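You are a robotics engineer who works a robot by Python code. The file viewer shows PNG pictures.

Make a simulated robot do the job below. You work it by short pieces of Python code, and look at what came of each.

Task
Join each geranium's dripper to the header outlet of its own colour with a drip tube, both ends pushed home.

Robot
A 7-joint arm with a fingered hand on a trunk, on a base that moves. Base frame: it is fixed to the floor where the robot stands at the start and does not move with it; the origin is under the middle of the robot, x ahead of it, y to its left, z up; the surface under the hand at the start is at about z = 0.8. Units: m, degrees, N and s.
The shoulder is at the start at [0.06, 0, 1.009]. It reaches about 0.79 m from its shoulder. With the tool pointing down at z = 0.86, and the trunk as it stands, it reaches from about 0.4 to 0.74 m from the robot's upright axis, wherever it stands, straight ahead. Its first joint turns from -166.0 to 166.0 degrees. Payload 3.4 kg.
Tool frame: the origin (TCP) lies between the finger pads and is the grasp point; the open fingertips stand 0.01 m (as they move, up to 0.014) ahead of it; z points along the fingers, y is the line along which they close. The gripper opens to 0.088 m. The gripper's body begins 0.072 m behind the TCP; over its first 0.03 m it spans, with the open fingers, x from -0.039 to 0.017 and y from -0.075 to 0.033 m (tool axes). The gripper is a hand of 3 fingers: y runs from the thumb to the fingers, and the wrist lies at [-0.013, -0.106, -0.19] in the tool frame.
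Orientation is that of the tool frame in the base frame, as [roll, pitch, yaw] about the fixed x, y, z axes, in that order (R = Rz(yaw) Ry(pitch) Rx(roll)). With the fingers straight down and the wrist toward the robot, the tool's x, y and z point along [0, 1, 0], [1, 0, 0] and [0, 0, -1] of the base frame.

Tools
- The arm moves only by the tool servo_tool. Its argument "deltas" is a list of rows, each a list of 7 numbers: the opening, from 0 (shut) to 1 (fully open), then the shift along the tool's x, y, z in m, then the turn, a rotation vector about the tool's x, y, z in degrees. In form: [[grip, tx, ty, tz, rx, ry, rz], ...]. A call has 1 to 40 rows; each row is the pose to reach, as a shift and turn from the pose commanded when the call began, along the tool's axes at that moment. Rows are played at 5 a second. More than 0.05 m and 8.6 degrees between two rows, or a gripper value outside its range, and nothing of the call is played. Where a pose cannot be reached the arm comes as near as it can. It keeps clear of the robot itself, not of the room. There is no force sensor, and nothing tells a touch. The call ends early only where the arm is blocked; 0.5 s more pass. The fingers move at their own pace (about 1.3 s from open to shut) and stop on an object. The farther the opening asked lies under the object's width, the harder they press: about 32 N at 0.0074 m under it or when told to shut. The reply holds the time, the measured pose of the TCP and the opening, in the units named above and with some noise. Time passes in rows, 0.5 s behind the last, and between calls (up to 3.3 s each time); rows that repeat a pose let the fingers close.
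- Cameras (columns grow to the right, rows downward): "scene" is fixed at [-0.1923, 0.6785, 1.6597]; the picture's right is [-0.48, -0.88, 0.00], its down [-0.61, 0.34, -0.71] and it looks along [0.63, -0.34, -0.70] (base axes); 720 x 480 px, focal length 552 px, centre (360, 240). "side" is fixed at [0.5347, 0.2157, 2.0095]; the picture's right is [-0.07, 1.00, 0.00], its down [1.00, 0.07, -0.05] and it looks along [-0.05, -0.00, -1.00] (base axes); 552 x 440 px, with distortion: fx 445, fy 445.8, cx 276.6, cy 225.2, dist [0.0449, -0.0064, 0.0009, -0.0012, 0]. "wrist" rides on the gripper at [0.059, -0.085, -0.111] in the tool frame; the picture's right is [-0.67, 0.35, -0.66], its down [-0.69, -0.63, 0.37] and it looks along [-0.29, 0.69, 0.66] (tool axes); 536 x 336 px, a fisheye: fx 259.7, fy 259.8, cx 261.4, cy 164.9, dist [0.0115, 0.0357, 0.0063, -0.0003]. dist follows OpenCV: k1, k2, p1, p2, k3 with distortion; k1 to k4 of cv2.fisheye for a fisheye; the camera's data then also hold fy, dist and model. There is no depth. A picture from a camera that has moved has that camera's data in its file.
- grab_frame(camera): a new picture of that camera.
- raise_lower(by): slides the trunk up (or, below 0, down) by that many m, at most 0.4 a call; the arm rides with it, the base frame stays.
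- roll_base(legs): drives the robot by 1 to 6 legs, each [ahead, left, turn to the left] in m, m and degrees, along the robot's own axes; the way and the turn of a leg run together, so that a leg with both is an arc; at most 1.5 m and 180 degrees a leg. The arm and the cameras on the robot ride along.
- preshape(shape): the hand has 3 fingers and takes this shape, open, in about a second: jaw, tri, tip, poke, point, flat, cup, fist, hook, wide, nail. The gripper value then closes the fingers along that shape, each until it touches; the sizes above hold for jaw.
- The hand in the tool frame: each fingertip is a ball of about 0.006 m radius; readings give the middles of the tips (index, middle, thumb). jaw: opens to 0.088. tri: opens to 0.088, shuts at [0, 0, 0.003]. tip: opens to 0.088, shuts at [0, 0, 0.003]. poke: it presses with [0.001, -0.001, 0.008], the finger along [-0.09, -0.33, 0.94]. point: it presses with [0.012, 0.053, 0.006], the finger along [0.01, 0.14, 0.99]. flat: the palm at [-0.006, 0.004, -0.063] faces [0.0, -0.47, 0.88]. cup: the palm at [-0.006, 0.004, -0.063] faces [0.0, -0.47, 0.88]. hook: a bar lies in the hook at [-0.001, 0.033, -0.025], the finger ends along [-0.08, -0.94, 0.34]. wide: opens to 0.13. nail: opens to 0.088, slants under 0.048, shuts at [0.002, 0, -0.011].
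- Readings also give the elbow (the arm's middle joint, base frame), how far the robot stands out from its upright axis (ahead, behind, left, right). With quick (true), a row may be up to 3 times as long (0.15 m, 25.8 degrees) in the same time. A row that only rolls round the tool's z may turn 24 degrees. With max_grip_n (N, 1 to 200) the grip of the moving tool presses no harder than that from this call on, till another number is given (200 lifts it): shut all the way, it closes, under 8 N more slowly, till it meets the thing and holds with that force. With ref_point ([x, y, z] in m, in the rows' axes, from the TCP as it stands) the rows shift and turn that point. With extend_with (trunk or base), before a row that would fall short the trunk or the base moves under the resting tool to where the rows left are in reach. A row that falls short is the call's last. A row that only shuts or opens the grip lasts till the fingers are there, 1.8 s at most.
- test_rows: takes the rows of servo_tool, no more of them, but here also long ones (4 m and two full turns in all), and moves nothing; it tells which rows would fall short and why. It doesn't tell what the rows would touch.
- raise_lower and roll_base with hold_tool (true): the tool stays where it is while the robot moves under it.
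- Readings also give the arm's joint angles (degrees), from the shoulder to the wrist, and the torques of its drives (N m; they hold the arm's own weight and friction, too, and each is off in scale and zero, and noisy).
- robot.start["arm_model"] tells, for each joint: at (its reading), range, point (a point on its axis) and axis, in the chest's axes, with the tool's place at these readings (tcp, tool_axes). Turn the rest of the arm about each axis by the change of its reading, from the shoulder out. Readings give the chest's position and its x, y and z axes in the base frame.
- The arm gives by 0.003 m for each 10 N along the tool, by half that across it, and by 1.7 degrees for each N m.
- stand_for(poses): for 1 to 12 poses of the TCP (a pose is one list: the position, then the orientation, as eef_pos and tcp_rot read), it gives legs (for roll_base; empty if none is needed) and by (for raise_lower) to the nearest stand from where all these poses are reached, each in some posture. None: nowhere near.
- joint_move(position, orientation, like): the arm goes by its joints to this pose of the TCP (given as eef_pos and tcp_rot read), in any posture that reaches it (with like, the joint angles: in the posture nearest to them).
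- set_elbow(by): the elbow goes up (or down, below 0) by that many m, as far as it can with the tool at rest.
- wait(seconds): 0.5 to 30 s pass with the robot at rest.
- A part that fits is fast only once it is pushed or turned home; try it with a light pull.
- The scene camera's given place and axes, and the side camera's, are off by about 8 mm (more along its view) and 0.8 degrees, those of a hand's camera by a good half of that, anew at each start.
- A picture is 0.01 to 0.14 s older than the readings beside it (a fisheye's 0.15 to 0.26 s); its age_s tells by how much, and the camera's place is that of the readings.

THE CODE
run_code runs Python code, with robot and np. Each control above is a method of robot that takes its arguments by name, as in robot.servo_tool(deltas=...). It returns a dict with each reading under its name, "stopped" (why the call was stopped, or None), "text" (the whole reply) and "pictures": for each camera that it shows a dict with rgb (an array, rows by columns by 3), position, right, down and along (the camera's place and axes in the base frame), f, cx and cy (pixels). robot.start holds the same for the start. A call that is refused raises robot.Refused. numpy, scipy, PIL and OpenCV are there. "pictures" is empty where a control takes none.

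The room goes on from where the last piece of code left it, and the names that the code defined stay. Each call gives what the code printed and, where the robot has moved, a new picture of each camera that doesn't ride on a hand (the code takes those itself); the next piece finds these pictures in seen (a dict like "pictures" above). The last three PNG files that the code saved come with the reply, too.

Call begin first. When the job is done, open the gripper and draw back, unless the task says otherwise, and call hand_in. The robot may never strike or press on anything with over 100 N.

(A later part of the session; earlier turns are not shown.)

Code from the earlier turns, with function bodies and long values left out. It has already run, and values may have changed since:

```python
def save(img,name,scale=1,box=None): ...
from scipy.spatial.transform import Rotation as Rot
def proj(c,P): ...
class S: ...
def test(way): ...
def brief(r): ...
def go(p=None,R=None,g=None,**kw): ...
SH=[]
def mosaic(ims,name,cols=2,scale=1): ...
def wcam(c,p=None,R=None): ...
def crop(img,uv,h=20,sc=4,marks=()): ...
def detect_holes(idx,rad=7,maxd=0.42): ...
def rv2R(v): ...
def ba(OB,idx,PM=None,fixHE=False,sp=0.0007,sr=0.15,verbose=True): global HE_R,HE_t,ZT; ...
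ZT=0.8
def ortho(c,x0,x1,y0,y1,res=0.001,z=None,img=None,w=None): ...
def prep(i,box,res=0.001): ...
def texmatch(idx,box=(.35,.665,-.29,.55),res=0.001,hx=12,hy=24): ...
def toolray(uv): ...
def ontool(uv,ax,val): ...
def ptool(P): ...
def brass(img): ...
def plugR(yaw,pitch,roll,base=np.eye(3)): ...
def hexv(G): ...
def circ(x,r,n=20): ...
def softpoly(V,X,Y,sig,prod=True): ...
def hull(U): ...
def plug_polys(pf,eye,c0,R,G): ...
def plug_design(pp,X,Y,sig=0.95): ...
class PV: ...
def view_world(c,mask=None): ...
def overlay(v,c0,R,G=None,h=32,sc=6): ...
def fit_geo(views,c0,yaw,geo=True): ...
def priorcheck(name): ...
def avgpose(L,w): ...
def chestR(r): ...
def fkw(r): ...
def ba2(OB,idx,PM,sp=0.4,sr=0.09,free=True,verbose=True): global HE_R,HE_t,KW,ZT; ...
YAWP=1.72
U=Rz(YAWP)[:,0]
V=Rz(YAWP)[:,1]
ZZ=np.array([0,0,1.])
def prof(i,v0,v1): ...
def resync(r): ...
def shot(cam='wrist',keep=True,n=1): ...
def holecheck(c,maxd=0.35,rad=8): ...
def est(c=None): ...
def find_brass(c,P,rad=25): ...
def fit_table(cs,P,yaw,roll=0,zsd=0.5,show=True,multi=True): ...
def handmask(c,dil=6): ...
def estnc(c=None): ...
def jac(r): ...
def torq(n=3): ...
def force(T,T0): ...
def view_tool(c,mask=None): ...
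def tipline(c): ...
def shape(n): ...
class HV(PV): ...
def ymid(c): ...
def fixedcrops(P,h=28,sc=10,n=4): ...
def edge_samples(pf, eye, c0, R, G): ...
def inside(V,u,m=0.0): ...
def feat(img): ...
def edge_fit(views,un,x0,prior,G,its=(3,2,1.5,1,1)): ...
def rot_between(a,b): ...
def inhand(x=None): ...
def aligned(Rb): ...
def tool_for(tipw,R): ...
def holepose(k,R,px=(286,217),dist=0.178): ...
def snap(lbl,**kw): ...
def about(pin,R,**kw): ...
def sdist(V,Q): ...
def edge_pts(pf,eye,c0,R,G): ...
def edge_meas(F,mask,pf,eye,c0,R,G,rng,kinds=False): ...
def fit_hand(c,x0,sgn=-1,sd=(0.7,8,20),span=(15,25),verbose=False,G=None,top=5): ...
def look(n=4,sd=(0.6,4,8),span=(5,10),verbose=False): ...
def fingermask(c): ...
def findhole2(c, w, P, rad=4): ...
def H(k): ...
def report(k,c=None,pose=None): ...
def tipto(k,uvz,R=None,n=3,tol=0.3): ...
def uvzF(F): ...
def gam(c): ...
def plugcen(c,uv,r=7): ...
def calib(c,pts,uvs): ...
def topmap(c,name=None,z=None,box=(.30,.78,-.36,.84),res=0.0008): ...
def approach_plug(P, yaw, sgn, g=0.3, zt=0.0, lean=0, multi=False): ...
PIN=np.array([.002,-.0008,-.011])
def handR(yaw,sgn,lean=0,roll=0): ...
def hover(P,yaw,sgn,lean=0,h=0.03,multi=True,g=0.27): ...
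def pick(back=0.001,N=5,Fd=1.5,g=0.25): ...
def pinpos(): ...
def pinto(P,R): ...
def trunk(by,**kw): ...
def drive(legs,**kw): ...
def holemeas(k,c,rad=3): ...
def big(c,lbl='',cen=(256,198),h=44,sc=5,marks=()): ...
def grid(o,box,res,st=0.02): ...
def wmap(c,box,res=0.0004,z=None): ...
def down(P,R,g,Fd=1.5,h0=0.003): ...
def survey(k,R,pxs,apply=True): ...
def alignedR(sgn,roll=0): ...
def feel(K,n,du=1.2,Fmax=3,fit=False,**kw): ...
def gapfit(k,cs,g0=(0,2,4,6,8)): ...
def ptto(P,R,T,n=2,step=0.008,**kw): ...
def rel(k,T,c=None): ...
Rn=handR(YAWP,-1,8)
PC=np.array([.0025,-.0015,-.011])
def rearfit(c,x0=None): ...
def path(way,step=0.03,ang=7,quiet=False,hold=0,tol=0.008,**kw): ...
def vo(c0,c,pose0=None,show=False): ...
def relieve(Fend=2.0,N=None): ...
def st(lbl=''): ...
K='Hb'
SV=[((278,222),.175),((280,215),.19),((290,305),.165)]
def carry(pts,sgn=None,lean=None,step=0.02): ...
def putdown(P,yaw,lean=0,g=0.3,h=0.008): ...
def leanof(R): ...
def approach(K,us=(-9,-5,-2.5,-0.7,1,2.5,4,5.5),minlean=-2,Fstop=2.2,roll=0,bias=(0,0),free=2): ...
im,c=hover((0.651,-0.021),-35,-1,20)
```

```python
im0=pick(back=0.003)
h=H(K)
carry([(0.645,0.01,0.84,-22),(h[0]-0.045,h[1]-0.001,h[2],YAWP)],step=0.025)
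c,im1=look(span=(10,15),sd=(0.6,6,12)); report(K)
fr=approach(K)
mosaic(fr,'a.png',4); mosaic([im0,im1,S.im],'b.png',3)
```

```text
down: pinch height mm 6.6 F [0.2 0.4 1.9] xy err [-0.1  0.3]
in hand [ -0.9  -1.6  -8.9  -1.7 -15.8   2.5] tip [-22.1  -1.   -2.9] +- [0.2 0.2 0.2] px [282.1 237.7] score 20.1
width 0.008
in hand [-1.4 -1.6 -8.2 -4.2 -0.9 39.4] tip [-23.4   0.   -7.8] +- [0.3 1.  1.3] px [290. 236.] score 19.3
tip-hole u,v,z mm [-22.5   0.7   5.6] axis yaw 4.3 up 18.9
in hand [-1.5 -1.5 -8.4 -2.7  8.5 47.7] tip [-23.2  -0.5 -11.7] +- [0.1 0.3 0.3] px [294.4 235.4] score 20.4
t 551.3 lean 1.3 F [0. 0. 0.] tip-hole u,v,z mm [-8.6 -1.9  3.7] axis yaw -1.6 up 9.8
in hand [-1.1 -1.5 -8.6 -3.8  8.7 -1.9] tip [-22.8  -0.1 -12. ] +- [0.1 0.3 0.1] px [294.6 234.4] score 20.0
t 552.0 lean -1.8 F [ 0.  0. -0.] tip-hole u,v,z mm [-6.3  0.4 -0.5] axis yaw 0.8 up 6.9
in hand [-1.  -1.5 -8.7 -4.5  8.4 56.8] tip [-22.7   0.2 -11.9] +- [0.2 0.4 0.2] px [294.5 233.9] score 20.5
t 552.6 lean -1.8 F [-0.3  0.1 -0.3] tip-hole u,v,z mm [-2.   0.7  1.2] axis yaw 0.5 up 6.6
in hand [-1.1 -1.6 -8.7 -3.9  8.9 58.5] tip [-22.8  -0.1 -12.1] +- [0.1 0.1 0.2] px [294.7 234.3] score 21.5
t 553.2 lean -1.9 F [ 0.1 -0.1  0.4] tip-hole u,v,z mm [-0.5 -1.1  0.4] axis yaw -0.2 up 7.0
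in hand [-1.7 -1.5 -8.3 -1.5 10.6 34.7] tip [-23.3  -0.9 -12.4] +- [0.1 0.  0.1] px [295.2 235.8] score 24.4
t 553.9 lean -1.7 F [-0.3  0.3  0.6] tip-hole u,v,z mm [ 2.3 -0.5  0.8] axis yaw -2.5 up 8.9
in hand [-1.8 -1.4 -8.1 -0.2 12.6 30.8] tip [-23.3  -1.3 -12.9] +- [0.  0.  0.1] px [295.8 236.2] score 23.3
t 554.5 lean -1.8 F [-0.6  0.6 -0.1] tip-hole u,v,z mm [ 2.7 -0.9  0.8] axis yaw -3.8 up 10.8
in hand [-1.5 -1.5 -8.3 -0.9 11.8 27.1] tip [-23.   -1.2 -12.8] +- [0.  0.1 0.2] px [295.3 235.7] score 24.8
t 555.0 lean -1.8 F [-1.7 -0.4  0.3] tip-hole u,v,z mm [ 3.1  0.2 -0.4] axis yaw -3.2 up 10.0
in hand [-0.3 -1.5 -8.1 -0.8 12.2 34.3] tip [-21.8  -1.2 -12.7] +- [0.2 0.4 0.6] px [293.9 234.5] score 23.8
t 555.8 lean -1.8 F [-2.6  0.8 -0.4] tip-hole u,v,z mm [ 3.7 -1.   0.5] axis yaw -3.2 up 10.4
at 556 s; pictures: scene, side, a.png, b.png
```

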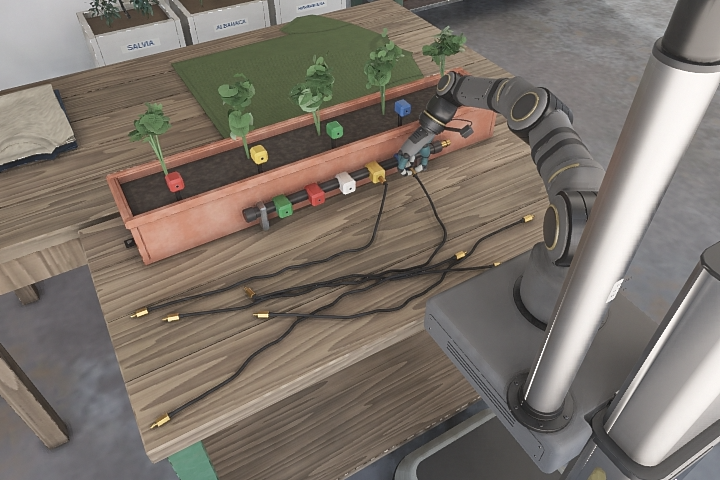

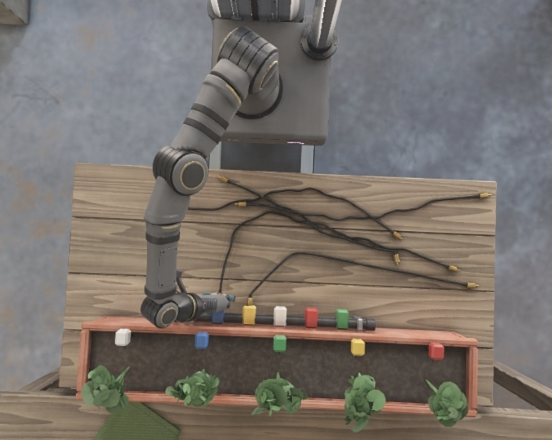

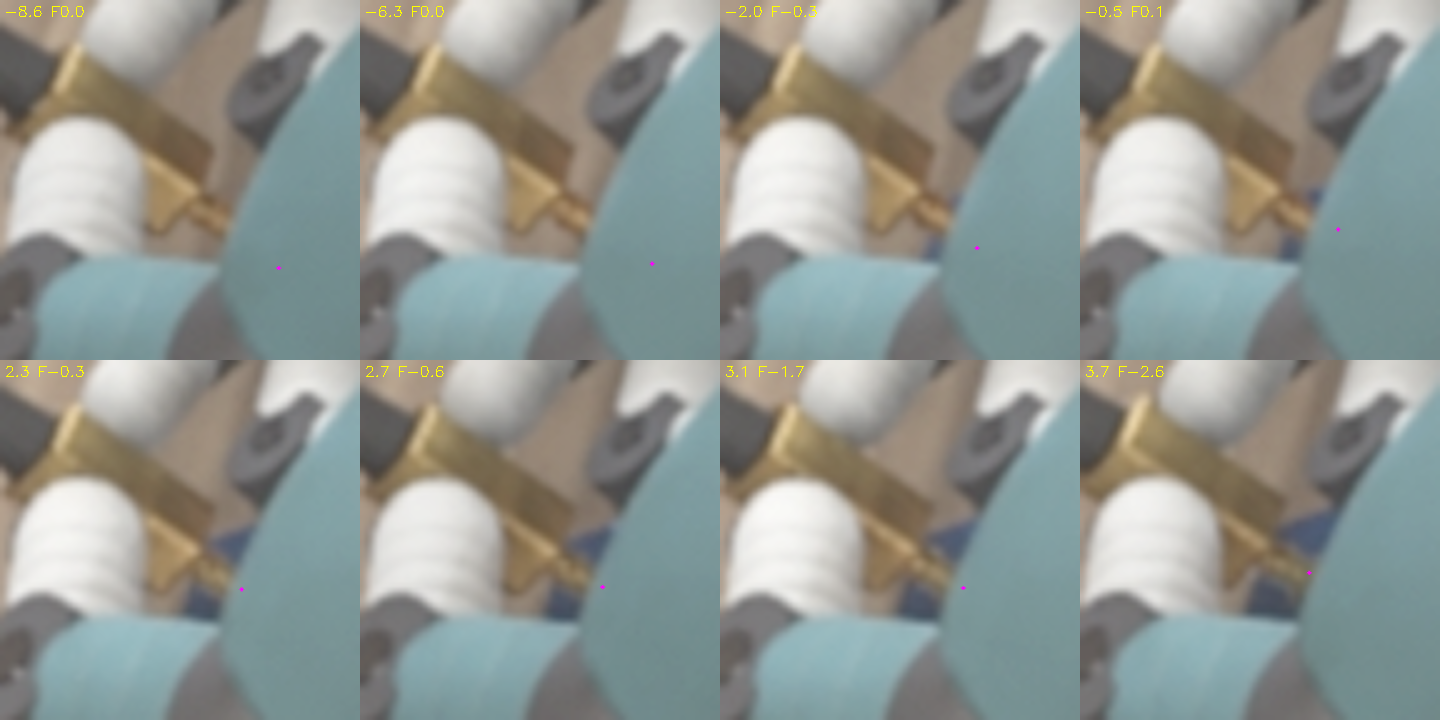

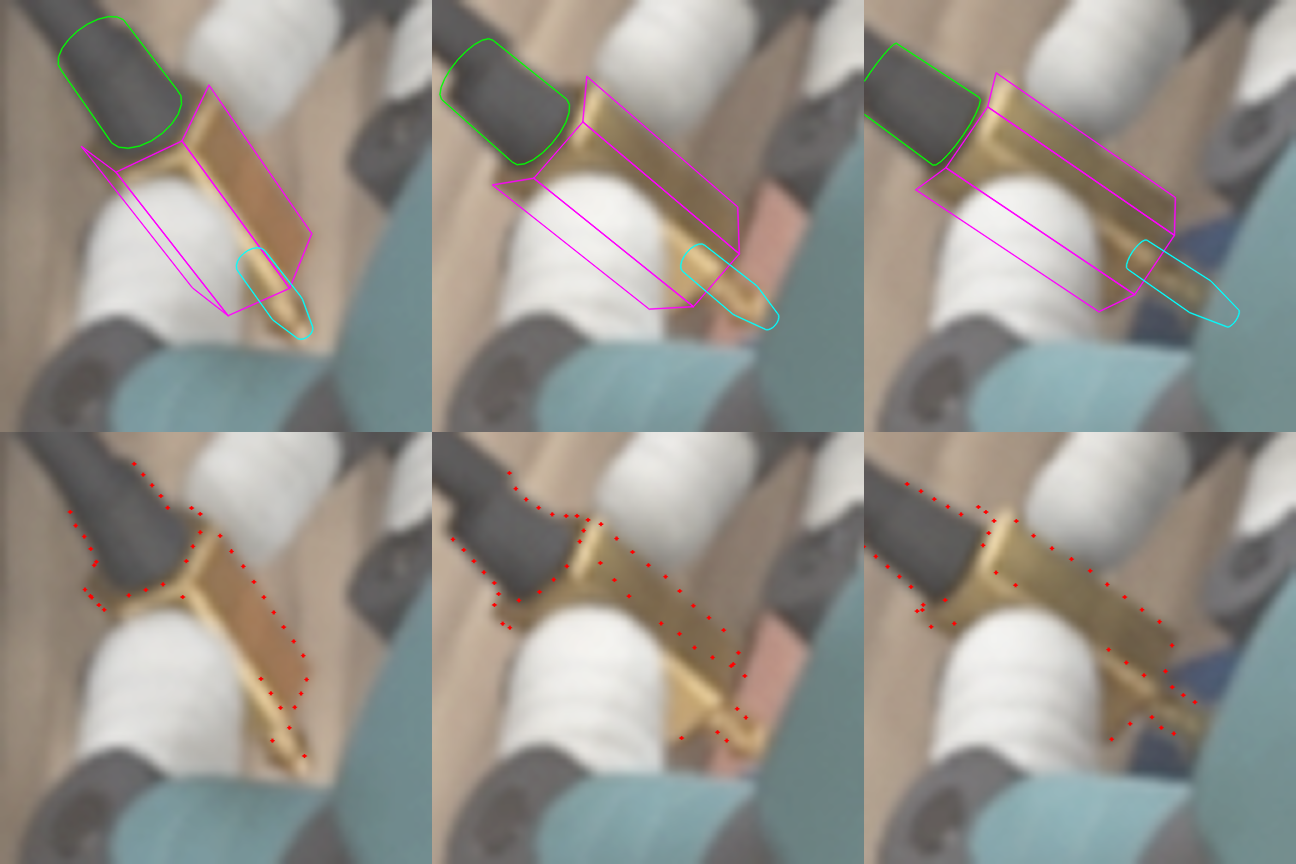

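```python
def pushin(n,du=1.2,dz=0,Fmax=8,fit=True,null=0.15):
    out=[]; F=force(np.array(S.last['joint torques']),S.T0)
    for i in range(n):
        d=du*U+dz*ZZ+null*(F@V)*V+(null*F[2]*ZZ if dz==0 else 0)
        r=go(S.p+d*1e-3,quiet=True,tol=0.025); F=force(np.array(r['joint torques']),S.T0)
        if fit: c,im=look(n=3,span=(5,5)); print('F',uvzF(F),end=' '); o=report(K,c)
        else: c=shot(n=2); o=rel(K,PC,c); print('F',uvzF(F),'PC',o)
        out.append(big(c,f'{o[0]:.1f} F{F@U:.1f}',cen=(280,224) if S.sgn<0 else (250,192),h=36,sc=5))
        if F@U<-Fmax: break
    return out
go(g=0.0,max_grip_n=13,quiet=True)
fr=pushin(3,du=0.8,dz=1.2,Fmax=8)+pushin(4,du=1.2,Fmax=8)
mosaic(fr,'a.png',4)
```

```text
in hand [ 0.7 -1.6 -8.4  0.1 11.6 28.3] tip [-20.8  -1.7 -12.9] +- [0. 0. 0.] px [292.9 234.2] score 25.7
F [-4.7  2.  -0.2] tip-hole u,v,z mm [ 4.2 -1.1  0.7] axis yaw -4.0 up 9.9
in hand [ 1.5 -1.4 -8.6 -0.9  9.4  7.8] tip [-20.2  -1.1 -12.2] +- [0.1 0.3 0.4] px [291.6 233. ] score 25.1
F [-2.5  0.4 -1.2] tip-hole u,v,z mm [ 4.3 -1.4  2. ] axis yaw -3.2 up 7.7
in hand [ 2.  -1.6 -8.4 -1.7  6.1 41.5] tip [-19.9  -1.  -10.8] +- [0.1 0.2 0.1] px [289.5 233. ] score 24.6
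F [-4.9  0.1 -1.2] tip-hole u,v,z mm [3.6 0.  1.4] axis yaw -2.3 up 4.4
in hand [ 2.1 -1.5 -7.9 -1.3  4.  46.8] tip [-19.9  -1.   -9.4] +- [0.  0.1 0.1] px [287.8 233.5] score 26.0
F [-5.5 -0.3 -0.8] tip-hole u,v,z mm [ 3.8  0.3 -0.1] axis yaw -2.6 up 2.2
in hand [ 2.1 -1.5 -7.9 -1.5  3.1 45.9] tip [-19.8  -1.   -9. ] +- [0.1 0.1 0. ] px [287.3 233.5] score 25.5
F [-8.4 -0.3  0.1] tip-hole u,v,z mm [ 4.   0.8 -0.1] axis yaw -2.4 up 1.4
at 559 s; pictures: scene, side, a.png
```

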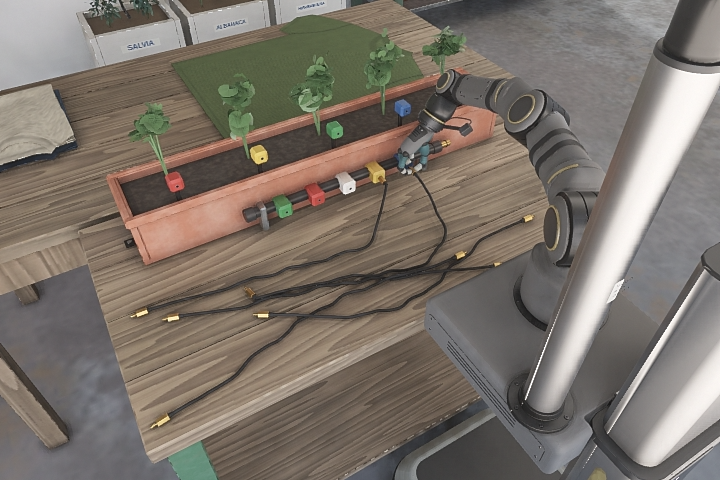

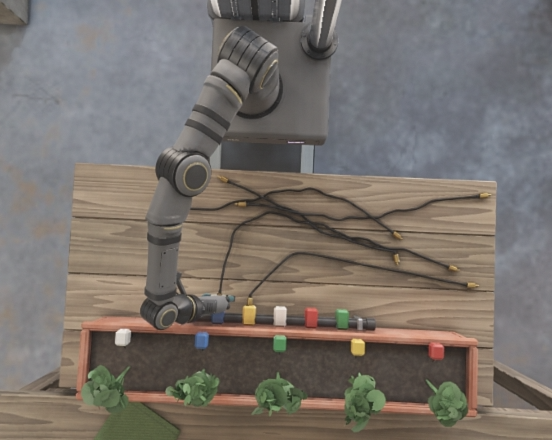

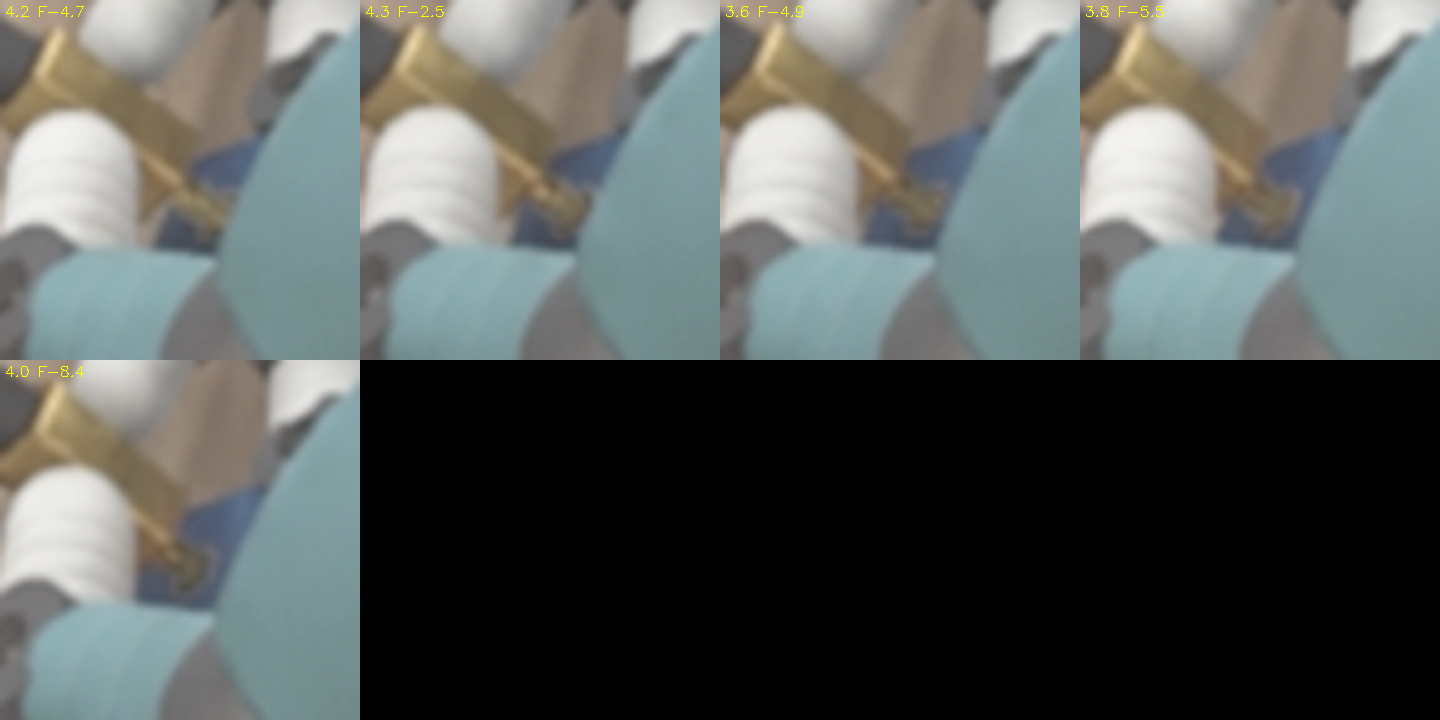

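```python
Rr=Rot.from_rotvec(-V*np.radians(6)).as_matrix()@S.R
Pp=S.p+S.R@PIN
go(Pp-Rr@PIN,Rr,g=0.0,max_grip_n=18,ang=3,quiet=True,tol=0.025); S.x[4]-=6
def dither(seq,Fmax=16,fit=True):
    out=[]
    for d in seq:
        r=go(S.p+(d[0]*U+d[1]*V+d[2]*ZZ)*1e-3,quiet=True,tol=0.025); F=force(np.array(r['joint torques']),S.T0)
        if fit: c,im=look(n=3,span=(5,5)); print('F',uvzF(F),end=' '); o=report(K,c)
        else: c=shot(n=2); o=rel(K,PC,c); print('F',uvzF(F),'PC',o)
        out.append(big(c,f'{o[0]:.1f} F{F@U:.1f}',cen=(280,224) if S.sgn<0 else (250,192),h=36,sc=5))
        if F@U<-Fmax: break
    return out
fr=dither([(0.5,-1,0),(1,0,0),(1,0,0.5),(1,0.5,0),(1,0,-0.5),(1,-0.5,0)],Fmax=14)
mosaic(fr,'a.png',4)
```

```text
in hand [ 3.  -1.6 -7.8  0.2  0.5 -0.3] tip [-19.   -1.7  -8. ] +- [0.1 0.1 0.1] px [284.6 234.1] score 22.8
F [-6.2  1.4 -0.9] tip-hole u,v,z mm [ 5.1  0.  -0.2] axis yaw -3.9 up 4.4
in hand [ 3.  -1.6 -7.7  0.5  1.  43.1] tip [-19.   -1.8  -8. ] +- [0.1 0.1 0. ] px [284.6 234.2] score 23.1
F [-6.3  1.7 -1.3] tip-hole u,v,z mm [ 5.  -0.1 -0.1] axis yaw -4.2 up 4.9
in hand [ 3.  -1.6 -7.6  0.6  1.  52.7] tip [-19.   -1.8  -8. ] +- [0.1 0.3 0.4] px [284.6 234.3] score 23.0
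F [-10.3   2.4  -1.4] tip-hole u,v,z mm [6.3 0.5 0.4] axis yaw -4.1 up 4.8
in hand [ 3.3 -1.6 -7.8  1.1  0.4 50.9] tip [-18.7  -2.   -7.9] +- [0.1 0.2 0.3] px [284.1 234.3] score 20.6
F [-11.3   1.5   1.3] tip-hole u,v,z mm [6.3 0.4 0.4] axis yaw -4.7 up 4.3
in hand [ 3.2 -1.7 -7.7  0.3 -0.4 -4.9] tip [-18.8  -1.8  -7.6] +- [0.1 0.1 0. ] px [283.8 234.1] score 21.5
F [-15.7   2.7   2. ] tip-hole u,v,z mm [ 6.8  0.3 -0. ] axis yaw -3.7 up 3.6
at 562 s; pictures: scene, side, a.png
```

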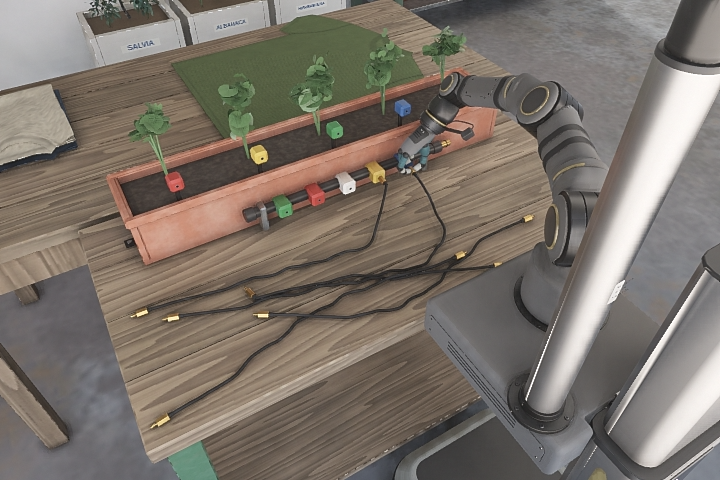

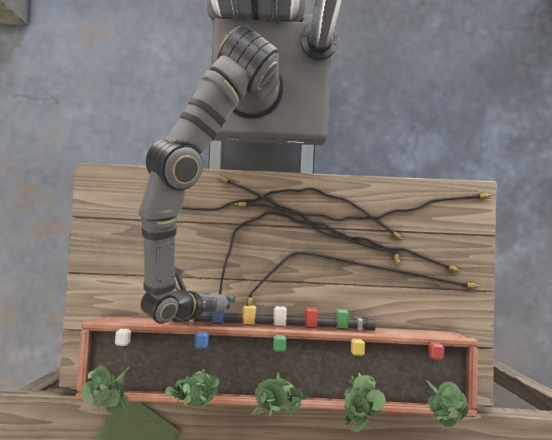

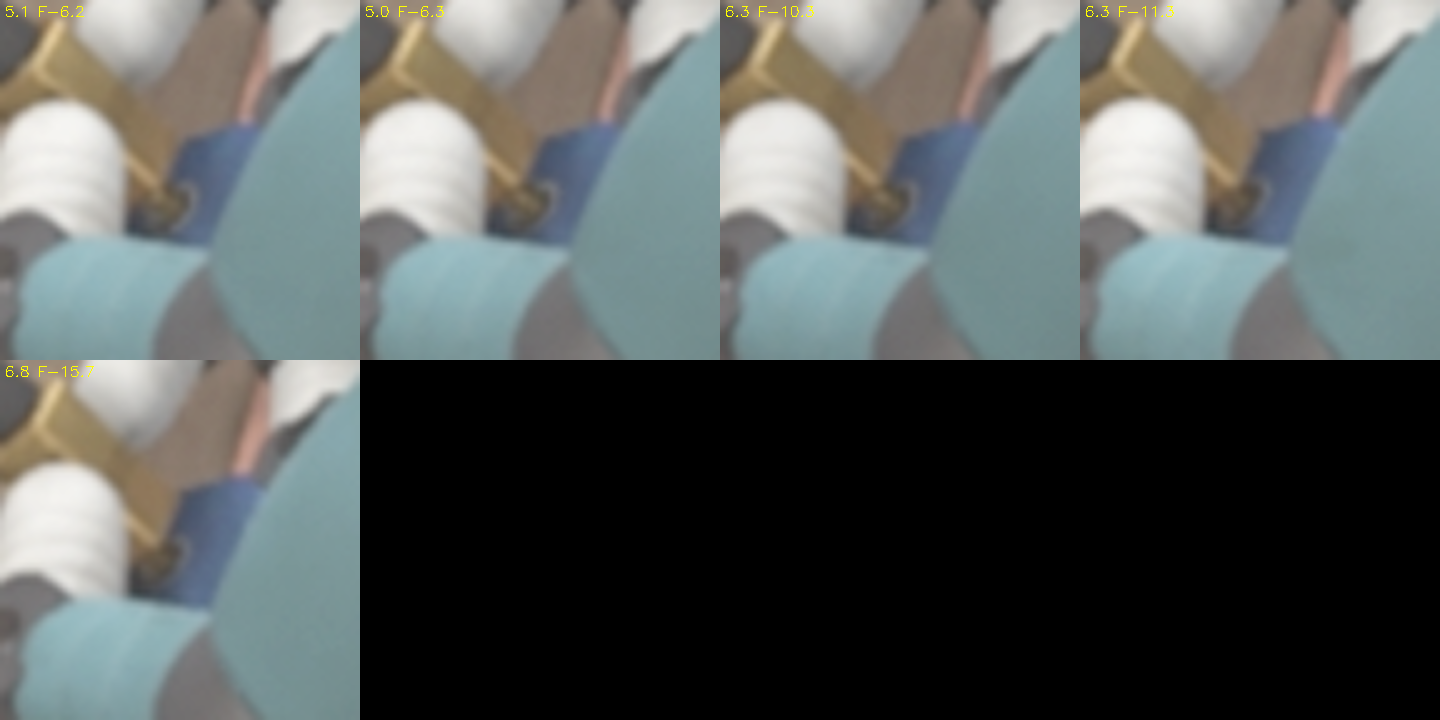

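```python
def viewgap(K,R=None,ds=((-0.026,-0.002,0.012),(-0.024,-0.012,0.02)),g=0.45):
    R=Rn if R is None else R; cs=[]
    for d in ds:
        go(H(K)+d[0]*U+d[1]*V+d[2]*ZZ-R@PC,R,g,step=0.008,hold=4,quiet=True); cs.append(shot(n=3))
    S.cs=cs; return gapfit(K,cs)
def bootgrab(K,x,R=None,N=16,g=0.24):
    R=Rn if R is None else R; ax=plugR(YAWP+x[3],x[4],x[5])[:,0]
    B=H(K)-ax*(max(x[0],0)+20.8+4.7)*1e-3
    go(B+0.012*ZZ-R@PC,R,g,step=0.008,quiet=True); ptto(B,R,PC); S.T0=torq(2)
    r=go(g=0.0,max_grip_n=N,hold=1,quiet=True); print('boot width',r['width'],'F',uvzF(force(np.array(r['joint torques']),S.T0)),'PC',rel(K,PC))
def shove(n,du=2.0,Fmax=20,null=0.3):
    out=[]; F=force(np.array(S.last['joint torques']),S.T0)
    for i in range(n):
        d=du*U+np.clip(null*(F@V),-1,1)*V+np.clip(null*F[2],-1,1)*ZZ
        r=go(S.p+d*1e-3,quiet=True,tol=0.025); F=force(np.array(r['joint torques']),S.T0); c=shot(n=2); o=rel(K,PC,c); print('F',uvzF(F),'PC',o,'w',r['width'])
        out.append(big(c,f'{o[0]:.1f} F{F@U:.1f}',cen=(280,224) if S.sgn<0 else (250,192),h=36,sc=5))
        if F@U<-Fmax: break
    return out
relieve(); go(g=0.45,hold=2,quiet=True)
x,ov=viewgap(K); mosaic(ov,'b.png',2)
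if 0<x[0]<9:
    bootgrab(K,x); fr=shove(8,Fmax=19); mosaic(fr,'a.png',4)
```

```text
relieve [-2.   1.2 -1.2] [-15.5   0.7   2.1]
  relieve [-2.1 -0.  -1.2] [-16.8   0.1   1.3]
  relieve [-1.7  0.  -1.9] [-17.2   0.1   1.3]
Hb gap mm 6.1 +- 0.4 [-0.   0.1  0.5 -3.8 -1.3] score 48.5
boot width 0.003 F [-0.  -0.2  0.6] PC [-30.9  -0.9  -2.7]
F [-1.6 -0.9  0.1] PC [-29.6  -0.7  -1.6] w 0.0023
F [-9.6  0.6 -1.1] PC [-29.1  -0.1  -2.2] w 0.001
F [-13.7   0.6   0.1] PC [-28.6  -0.1  -2.3] w 0.0009
F [-18.2   0.8   0.5] PC [-28.6   0.7  -2.8] w 0.001
F [-20.6   2.3  -0.9] PC [-28.8   0.5  -3.4] w 0.001
at 578 s; pictures: scene, side, b.png, a.png
```

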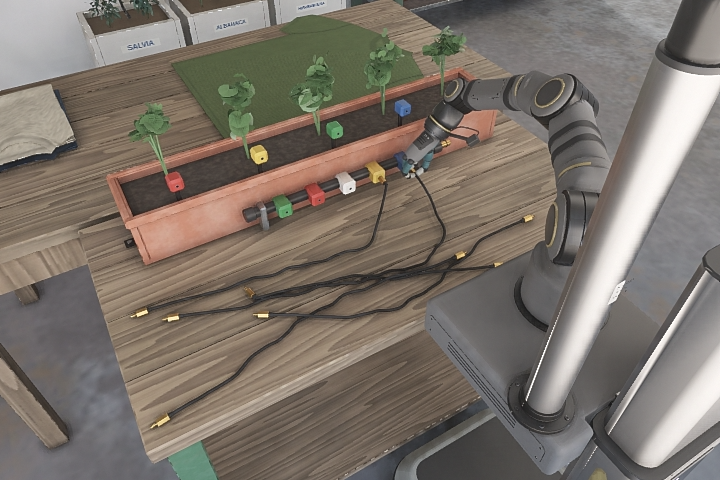

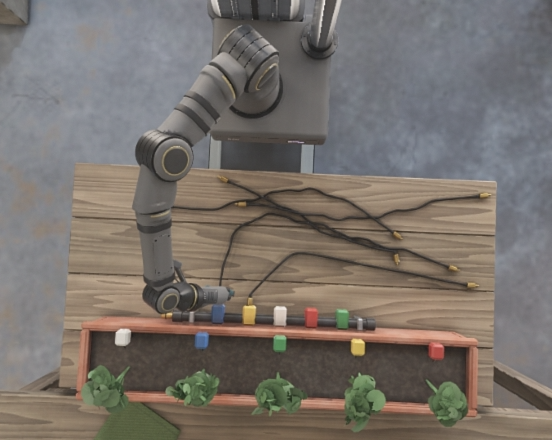

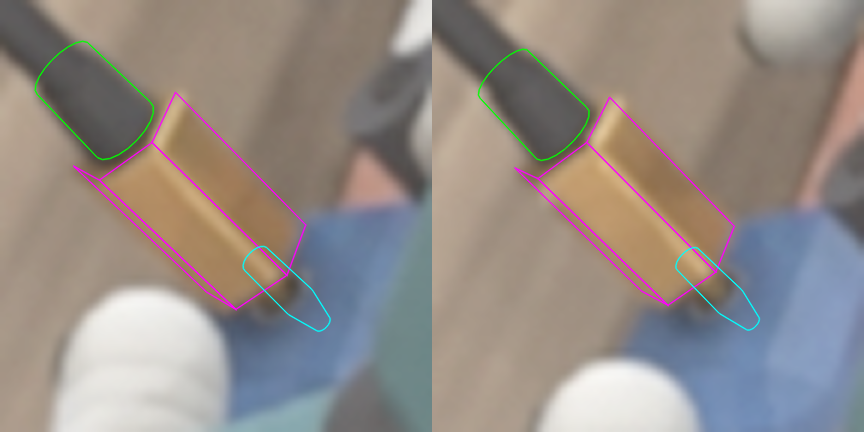

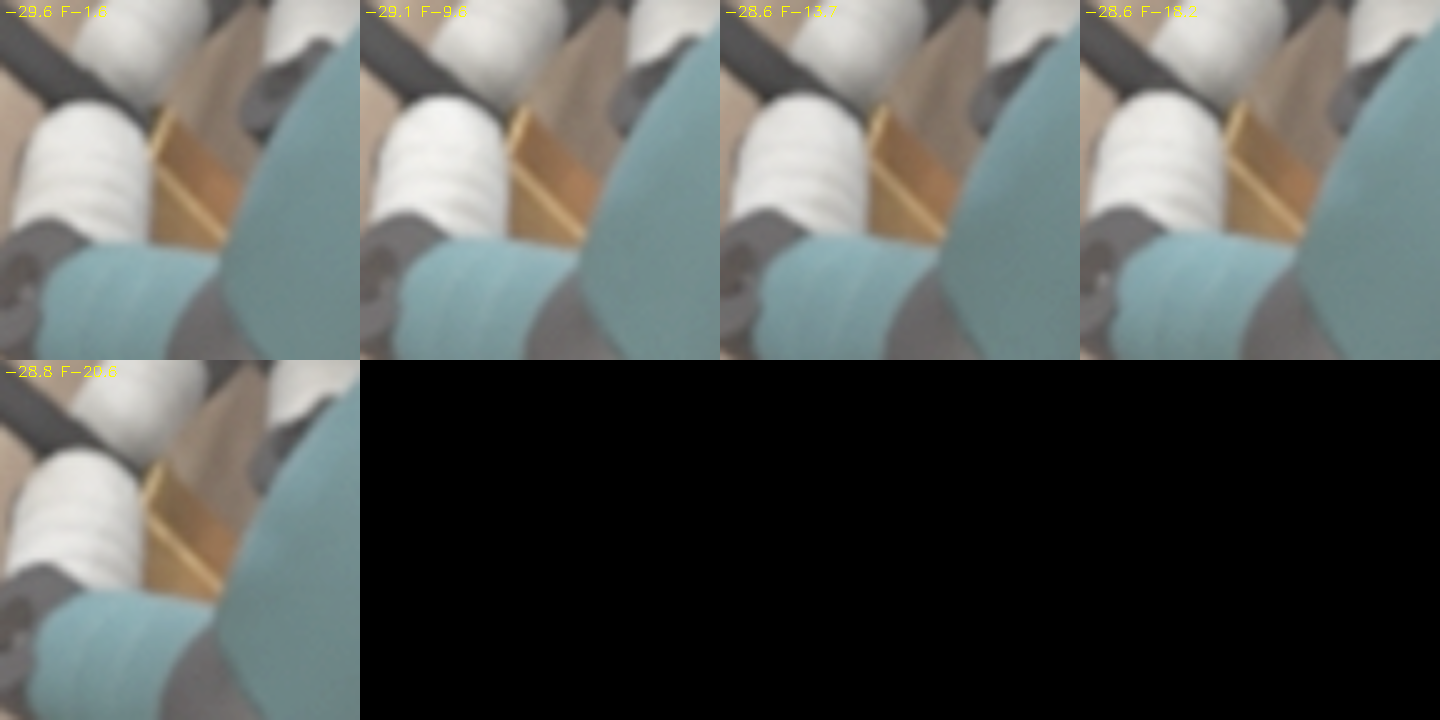

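```python
def axial(seq,Fmax=22,gain=0.7,sm=1.5):
    out=[]; o=rel(K,PC)
    for du,v,z in seq:
        d=du*U+np.clip(gain*(v-o[1]),-sm,sm)*V+np.clip(gain*(z-o[2]),-sm,sm)*ZZ
        r=go(S.p+d*1e-3,quiet=True,tol=0.025); F=force(np.array(r['joint torques']),S.T0); c=shot(n=2); o=rel(K,PC,c); print('F',uvzF(F),'PC',o,'w',r['width'])
        out.append(big(c,f'{o[0]:.1f} F{F@U:.1f}',cen=(280,224) if S.sgn<0 else (250,192),h=36,sc=5))
        if F@U<-Fmax and du>0: break
    return out
fr=axial([(-3,0,0),(-1.5,0,0),(0,0,0),(0,0,0),(1.5,0,0),(1.5,0,0),(1.5,0,0),(1.5,0,0)],Fmax=19); mosaic(fr,'a.png',4)
```

```text
F [-13.1   1.9  -2.4] PC [-29.8  -0.1  -1.3] w 0.0009
F [-12.9   1.4  -1.4] PC [-29.6   0.2  -1. ] w 0.0008
F [-12.    1.4  -2.6] PC [-29.5  -0.1  -0.7] w 0.0007
F [-12.    1.6  -2.2] PC [-29.3  -0.3  -0.1] w 0.0007
F [-13.6   2.   -2.3] PC [-29.6  -0.    0.3] w 0.0007
F [-16.    1.9  -2.1] PC [-28.2   0.3   0.5] w 0.0007
F [-12.    2.3  -2.4] PC [-25.4  -0.2   0.5] w 0.0009
F [-13.9   1.9  -1.5] PC [-24.9   0.1  -0.4] w 0.0009
at 582 s; pictures: scene, side, a.png
```

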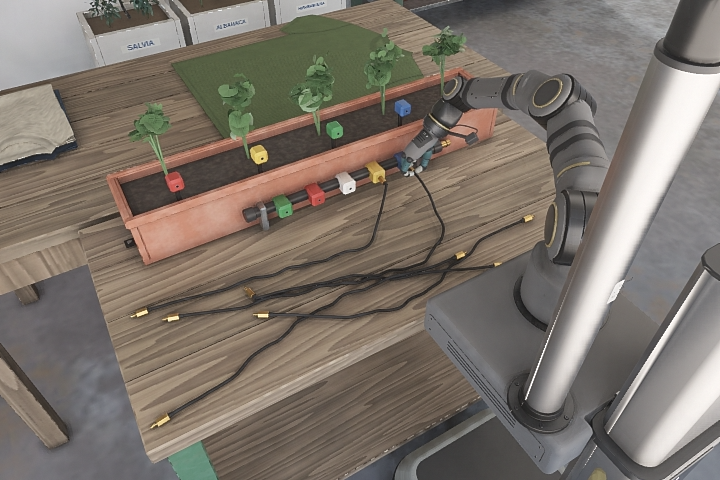

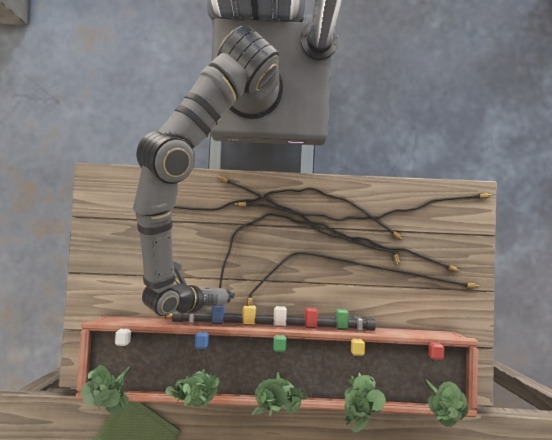

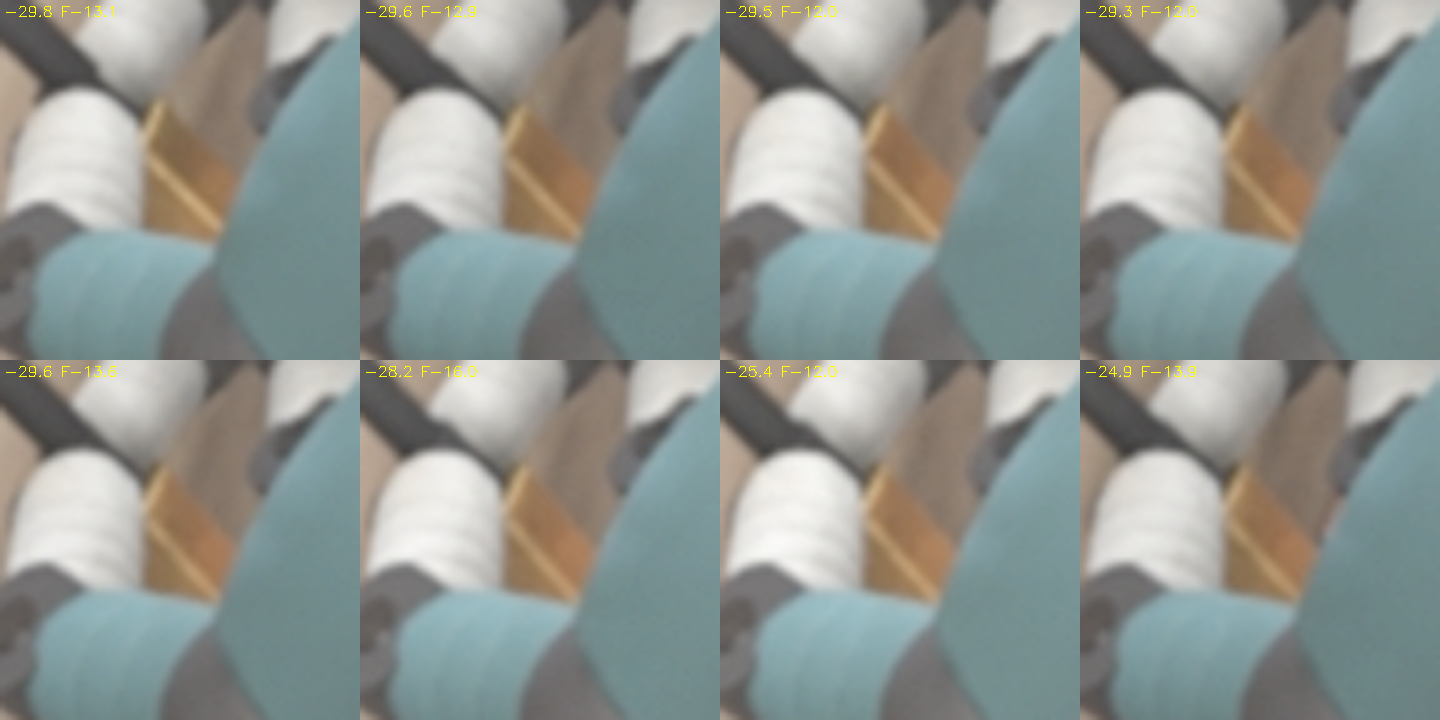

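```python
fr=axial([(1.5,0,0.3)]*6,Fmax=21); mosaic(fr,'a.png',4)
relieve(); go(g=0.45,hold=2,quiet=True)
x,ov=viewgap(K,ds=((-0.022,-0.002,0.012),(-0.02,-0.012,0.02))); mosaic(ov,'b.png',2)
```

```text
F [-15.6   1.4  -2.1] PC [-24.9  -0.2  -0.1] w 0.0009
F [-20.8   2.5  -0.9] PC [-24.1   0.9  -0.1] w 0.0009
F [-25.2   2.   -2.5] PC [-24.1   1.1  -0.3] w 0.001
  relieve [-9.2  2.  -0.8] [-23.5   0.5  -0.1]
  relieve [-1.  -0.1 -1.2] [-24.5  -0.    0.1]
Hb gap mm 0.2 +- 0.3 [-0.4 -0.3  0.8  0.2 57.1] score 53.0
at 588 s; pictures: scene, side, a.png, b.png
```

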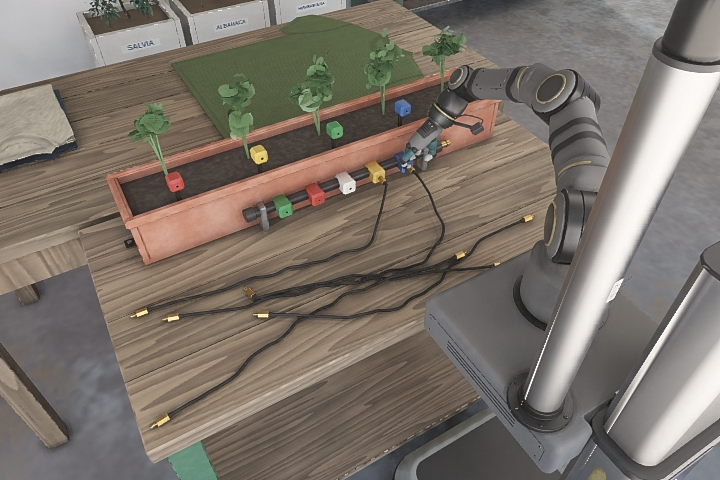

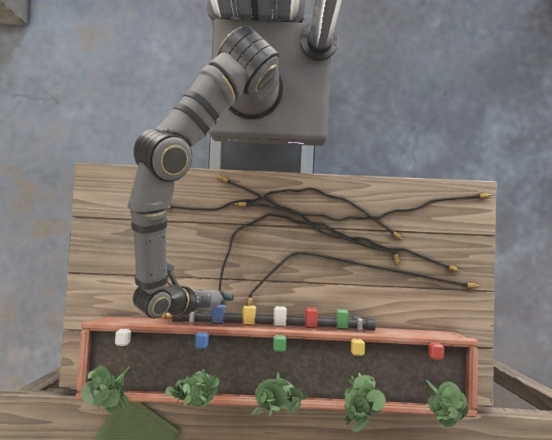

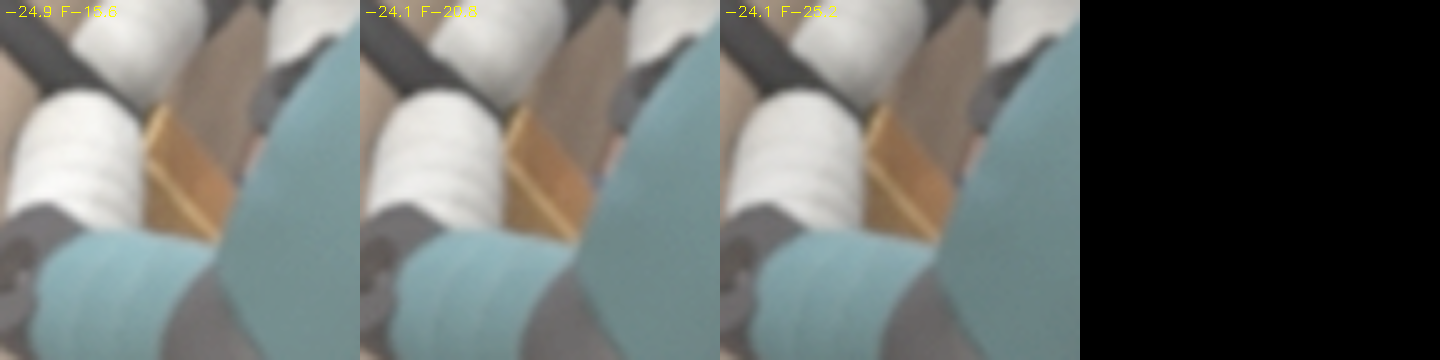

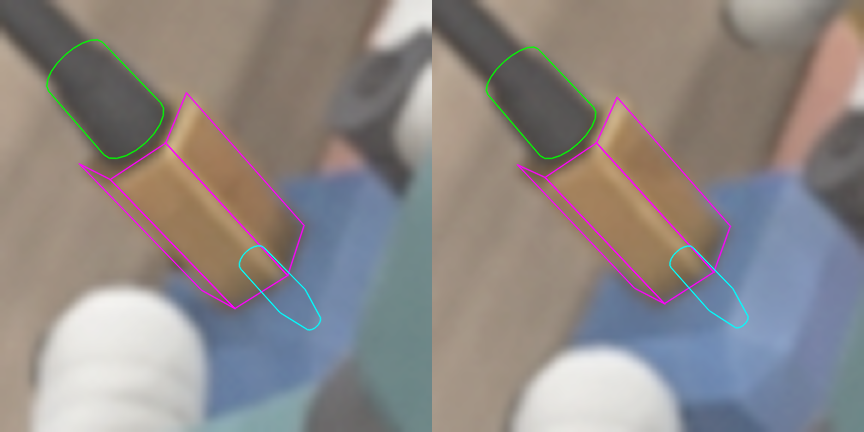

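```python
go(S.p-0.04*U+0.06*ZZ,quiet=True); go([0.58,0.10,0.99],handR(YAWP,-1,12),quiet=True)
r=drive([[0,-0.11,0]])
K='Db'
R1=handR(5,-1,20); R2=handR(YAWP,-1,6)
print(test([(np.array([0.548,0.545,0.8075])-R1@PIN,R1),(np.array([0.55,0.3,1.08])-R1@PIN,R1),(H(K)-0.05*U-R1@PIN,R1),(H(K)-0.017*U-R2@PIN,R2)]))
```

```text
base [0.1093, 0.019, 1.6] chest [0.1046 0.0142 1.1141] [ 0.24 -0.01  1.68] shelf gap 0.0197 tcp [ 0.5836 -0.0195  0.9931] [ 179.57   12.18 -178.86]
every row is in reach
fingertips at the last pose, as now bent (base frame): [[0.728, 0.094, 0.97], [0.734, 0.066, 1.0], [0.73, 0.042, 0.971]]
at 592 s; pictures: scene, side
```

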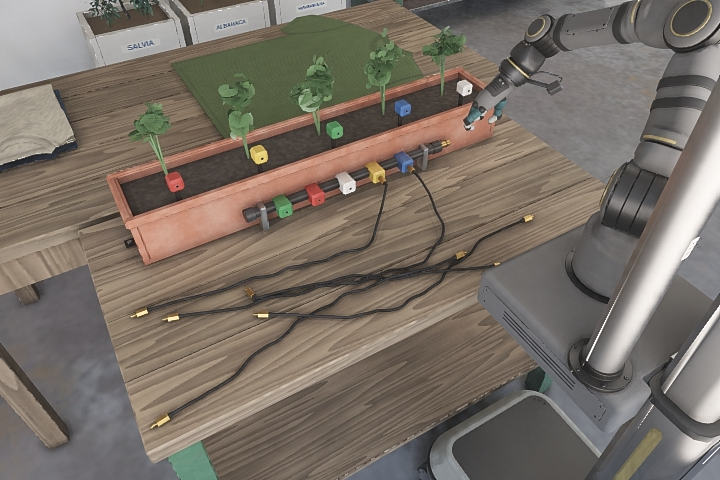

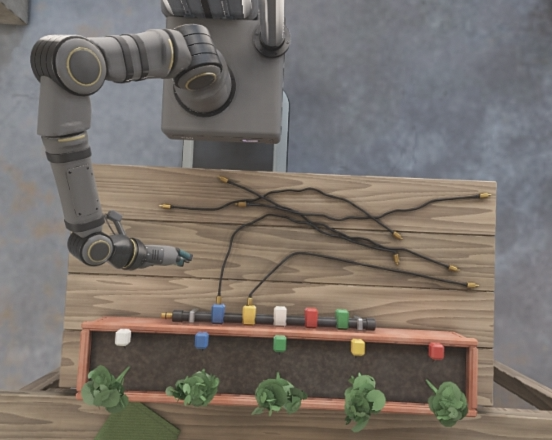

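```python
Rd=handR(YAWP,-1,10)
go(holepose(K,Rd,*SV[1])+[-0.03,0,0.01],Rd,0.4,quiet=True)
fr=survey(K,Rd,SV); cD=SH[-3]
go(S.p-0.08*U,quiet=True)
go([0.55,0.52,0.90],handR(5,-1,20),quiet=True)
im,c=hover((0.548,0.545),5,-1,20)
mosaic(fr+[im],'a.png',4); mosaic([gam(cD),gam(c)],'b.png',2,1.4)
```

```text
Db off u,v,z [-0.2 -0.3 -0.5] in plane [-0.1 -0.7] con 0.72 tcp [0.7213 0.0467 0.9764] [  29.   64.   46.   50.   -3.   70. -100.]
Db off u,v,z [-0.1 -0.1 -0.2] in plane [ 0.1 -0.3] con 0.71 tcp [0.7155 0.0338 0.9835] [  31.   63.   46.   52.   -2.   70. -100.]
Db off u,v,z [-0.2 -0.2 -0.3] in plane [-0.1 -0.4] con 0.73 tcp [0.6944 0.0932 0.965 ] [ 31.  58.  47.  68.  -1.  58. -97.]
OFF [-0.2 -0.2 -0.3]
plug [0.5442 0.5451 0.8065] yaw 15.8 pitch -0.5 roll 8.6 cost 0.0244
plug [0.5437 0.546  0.8066] yaw 15.5 pitch -0.2 roll -5.9 cost 0.0281
at 606 s; pictures: scene, side, a.png, b.png
```

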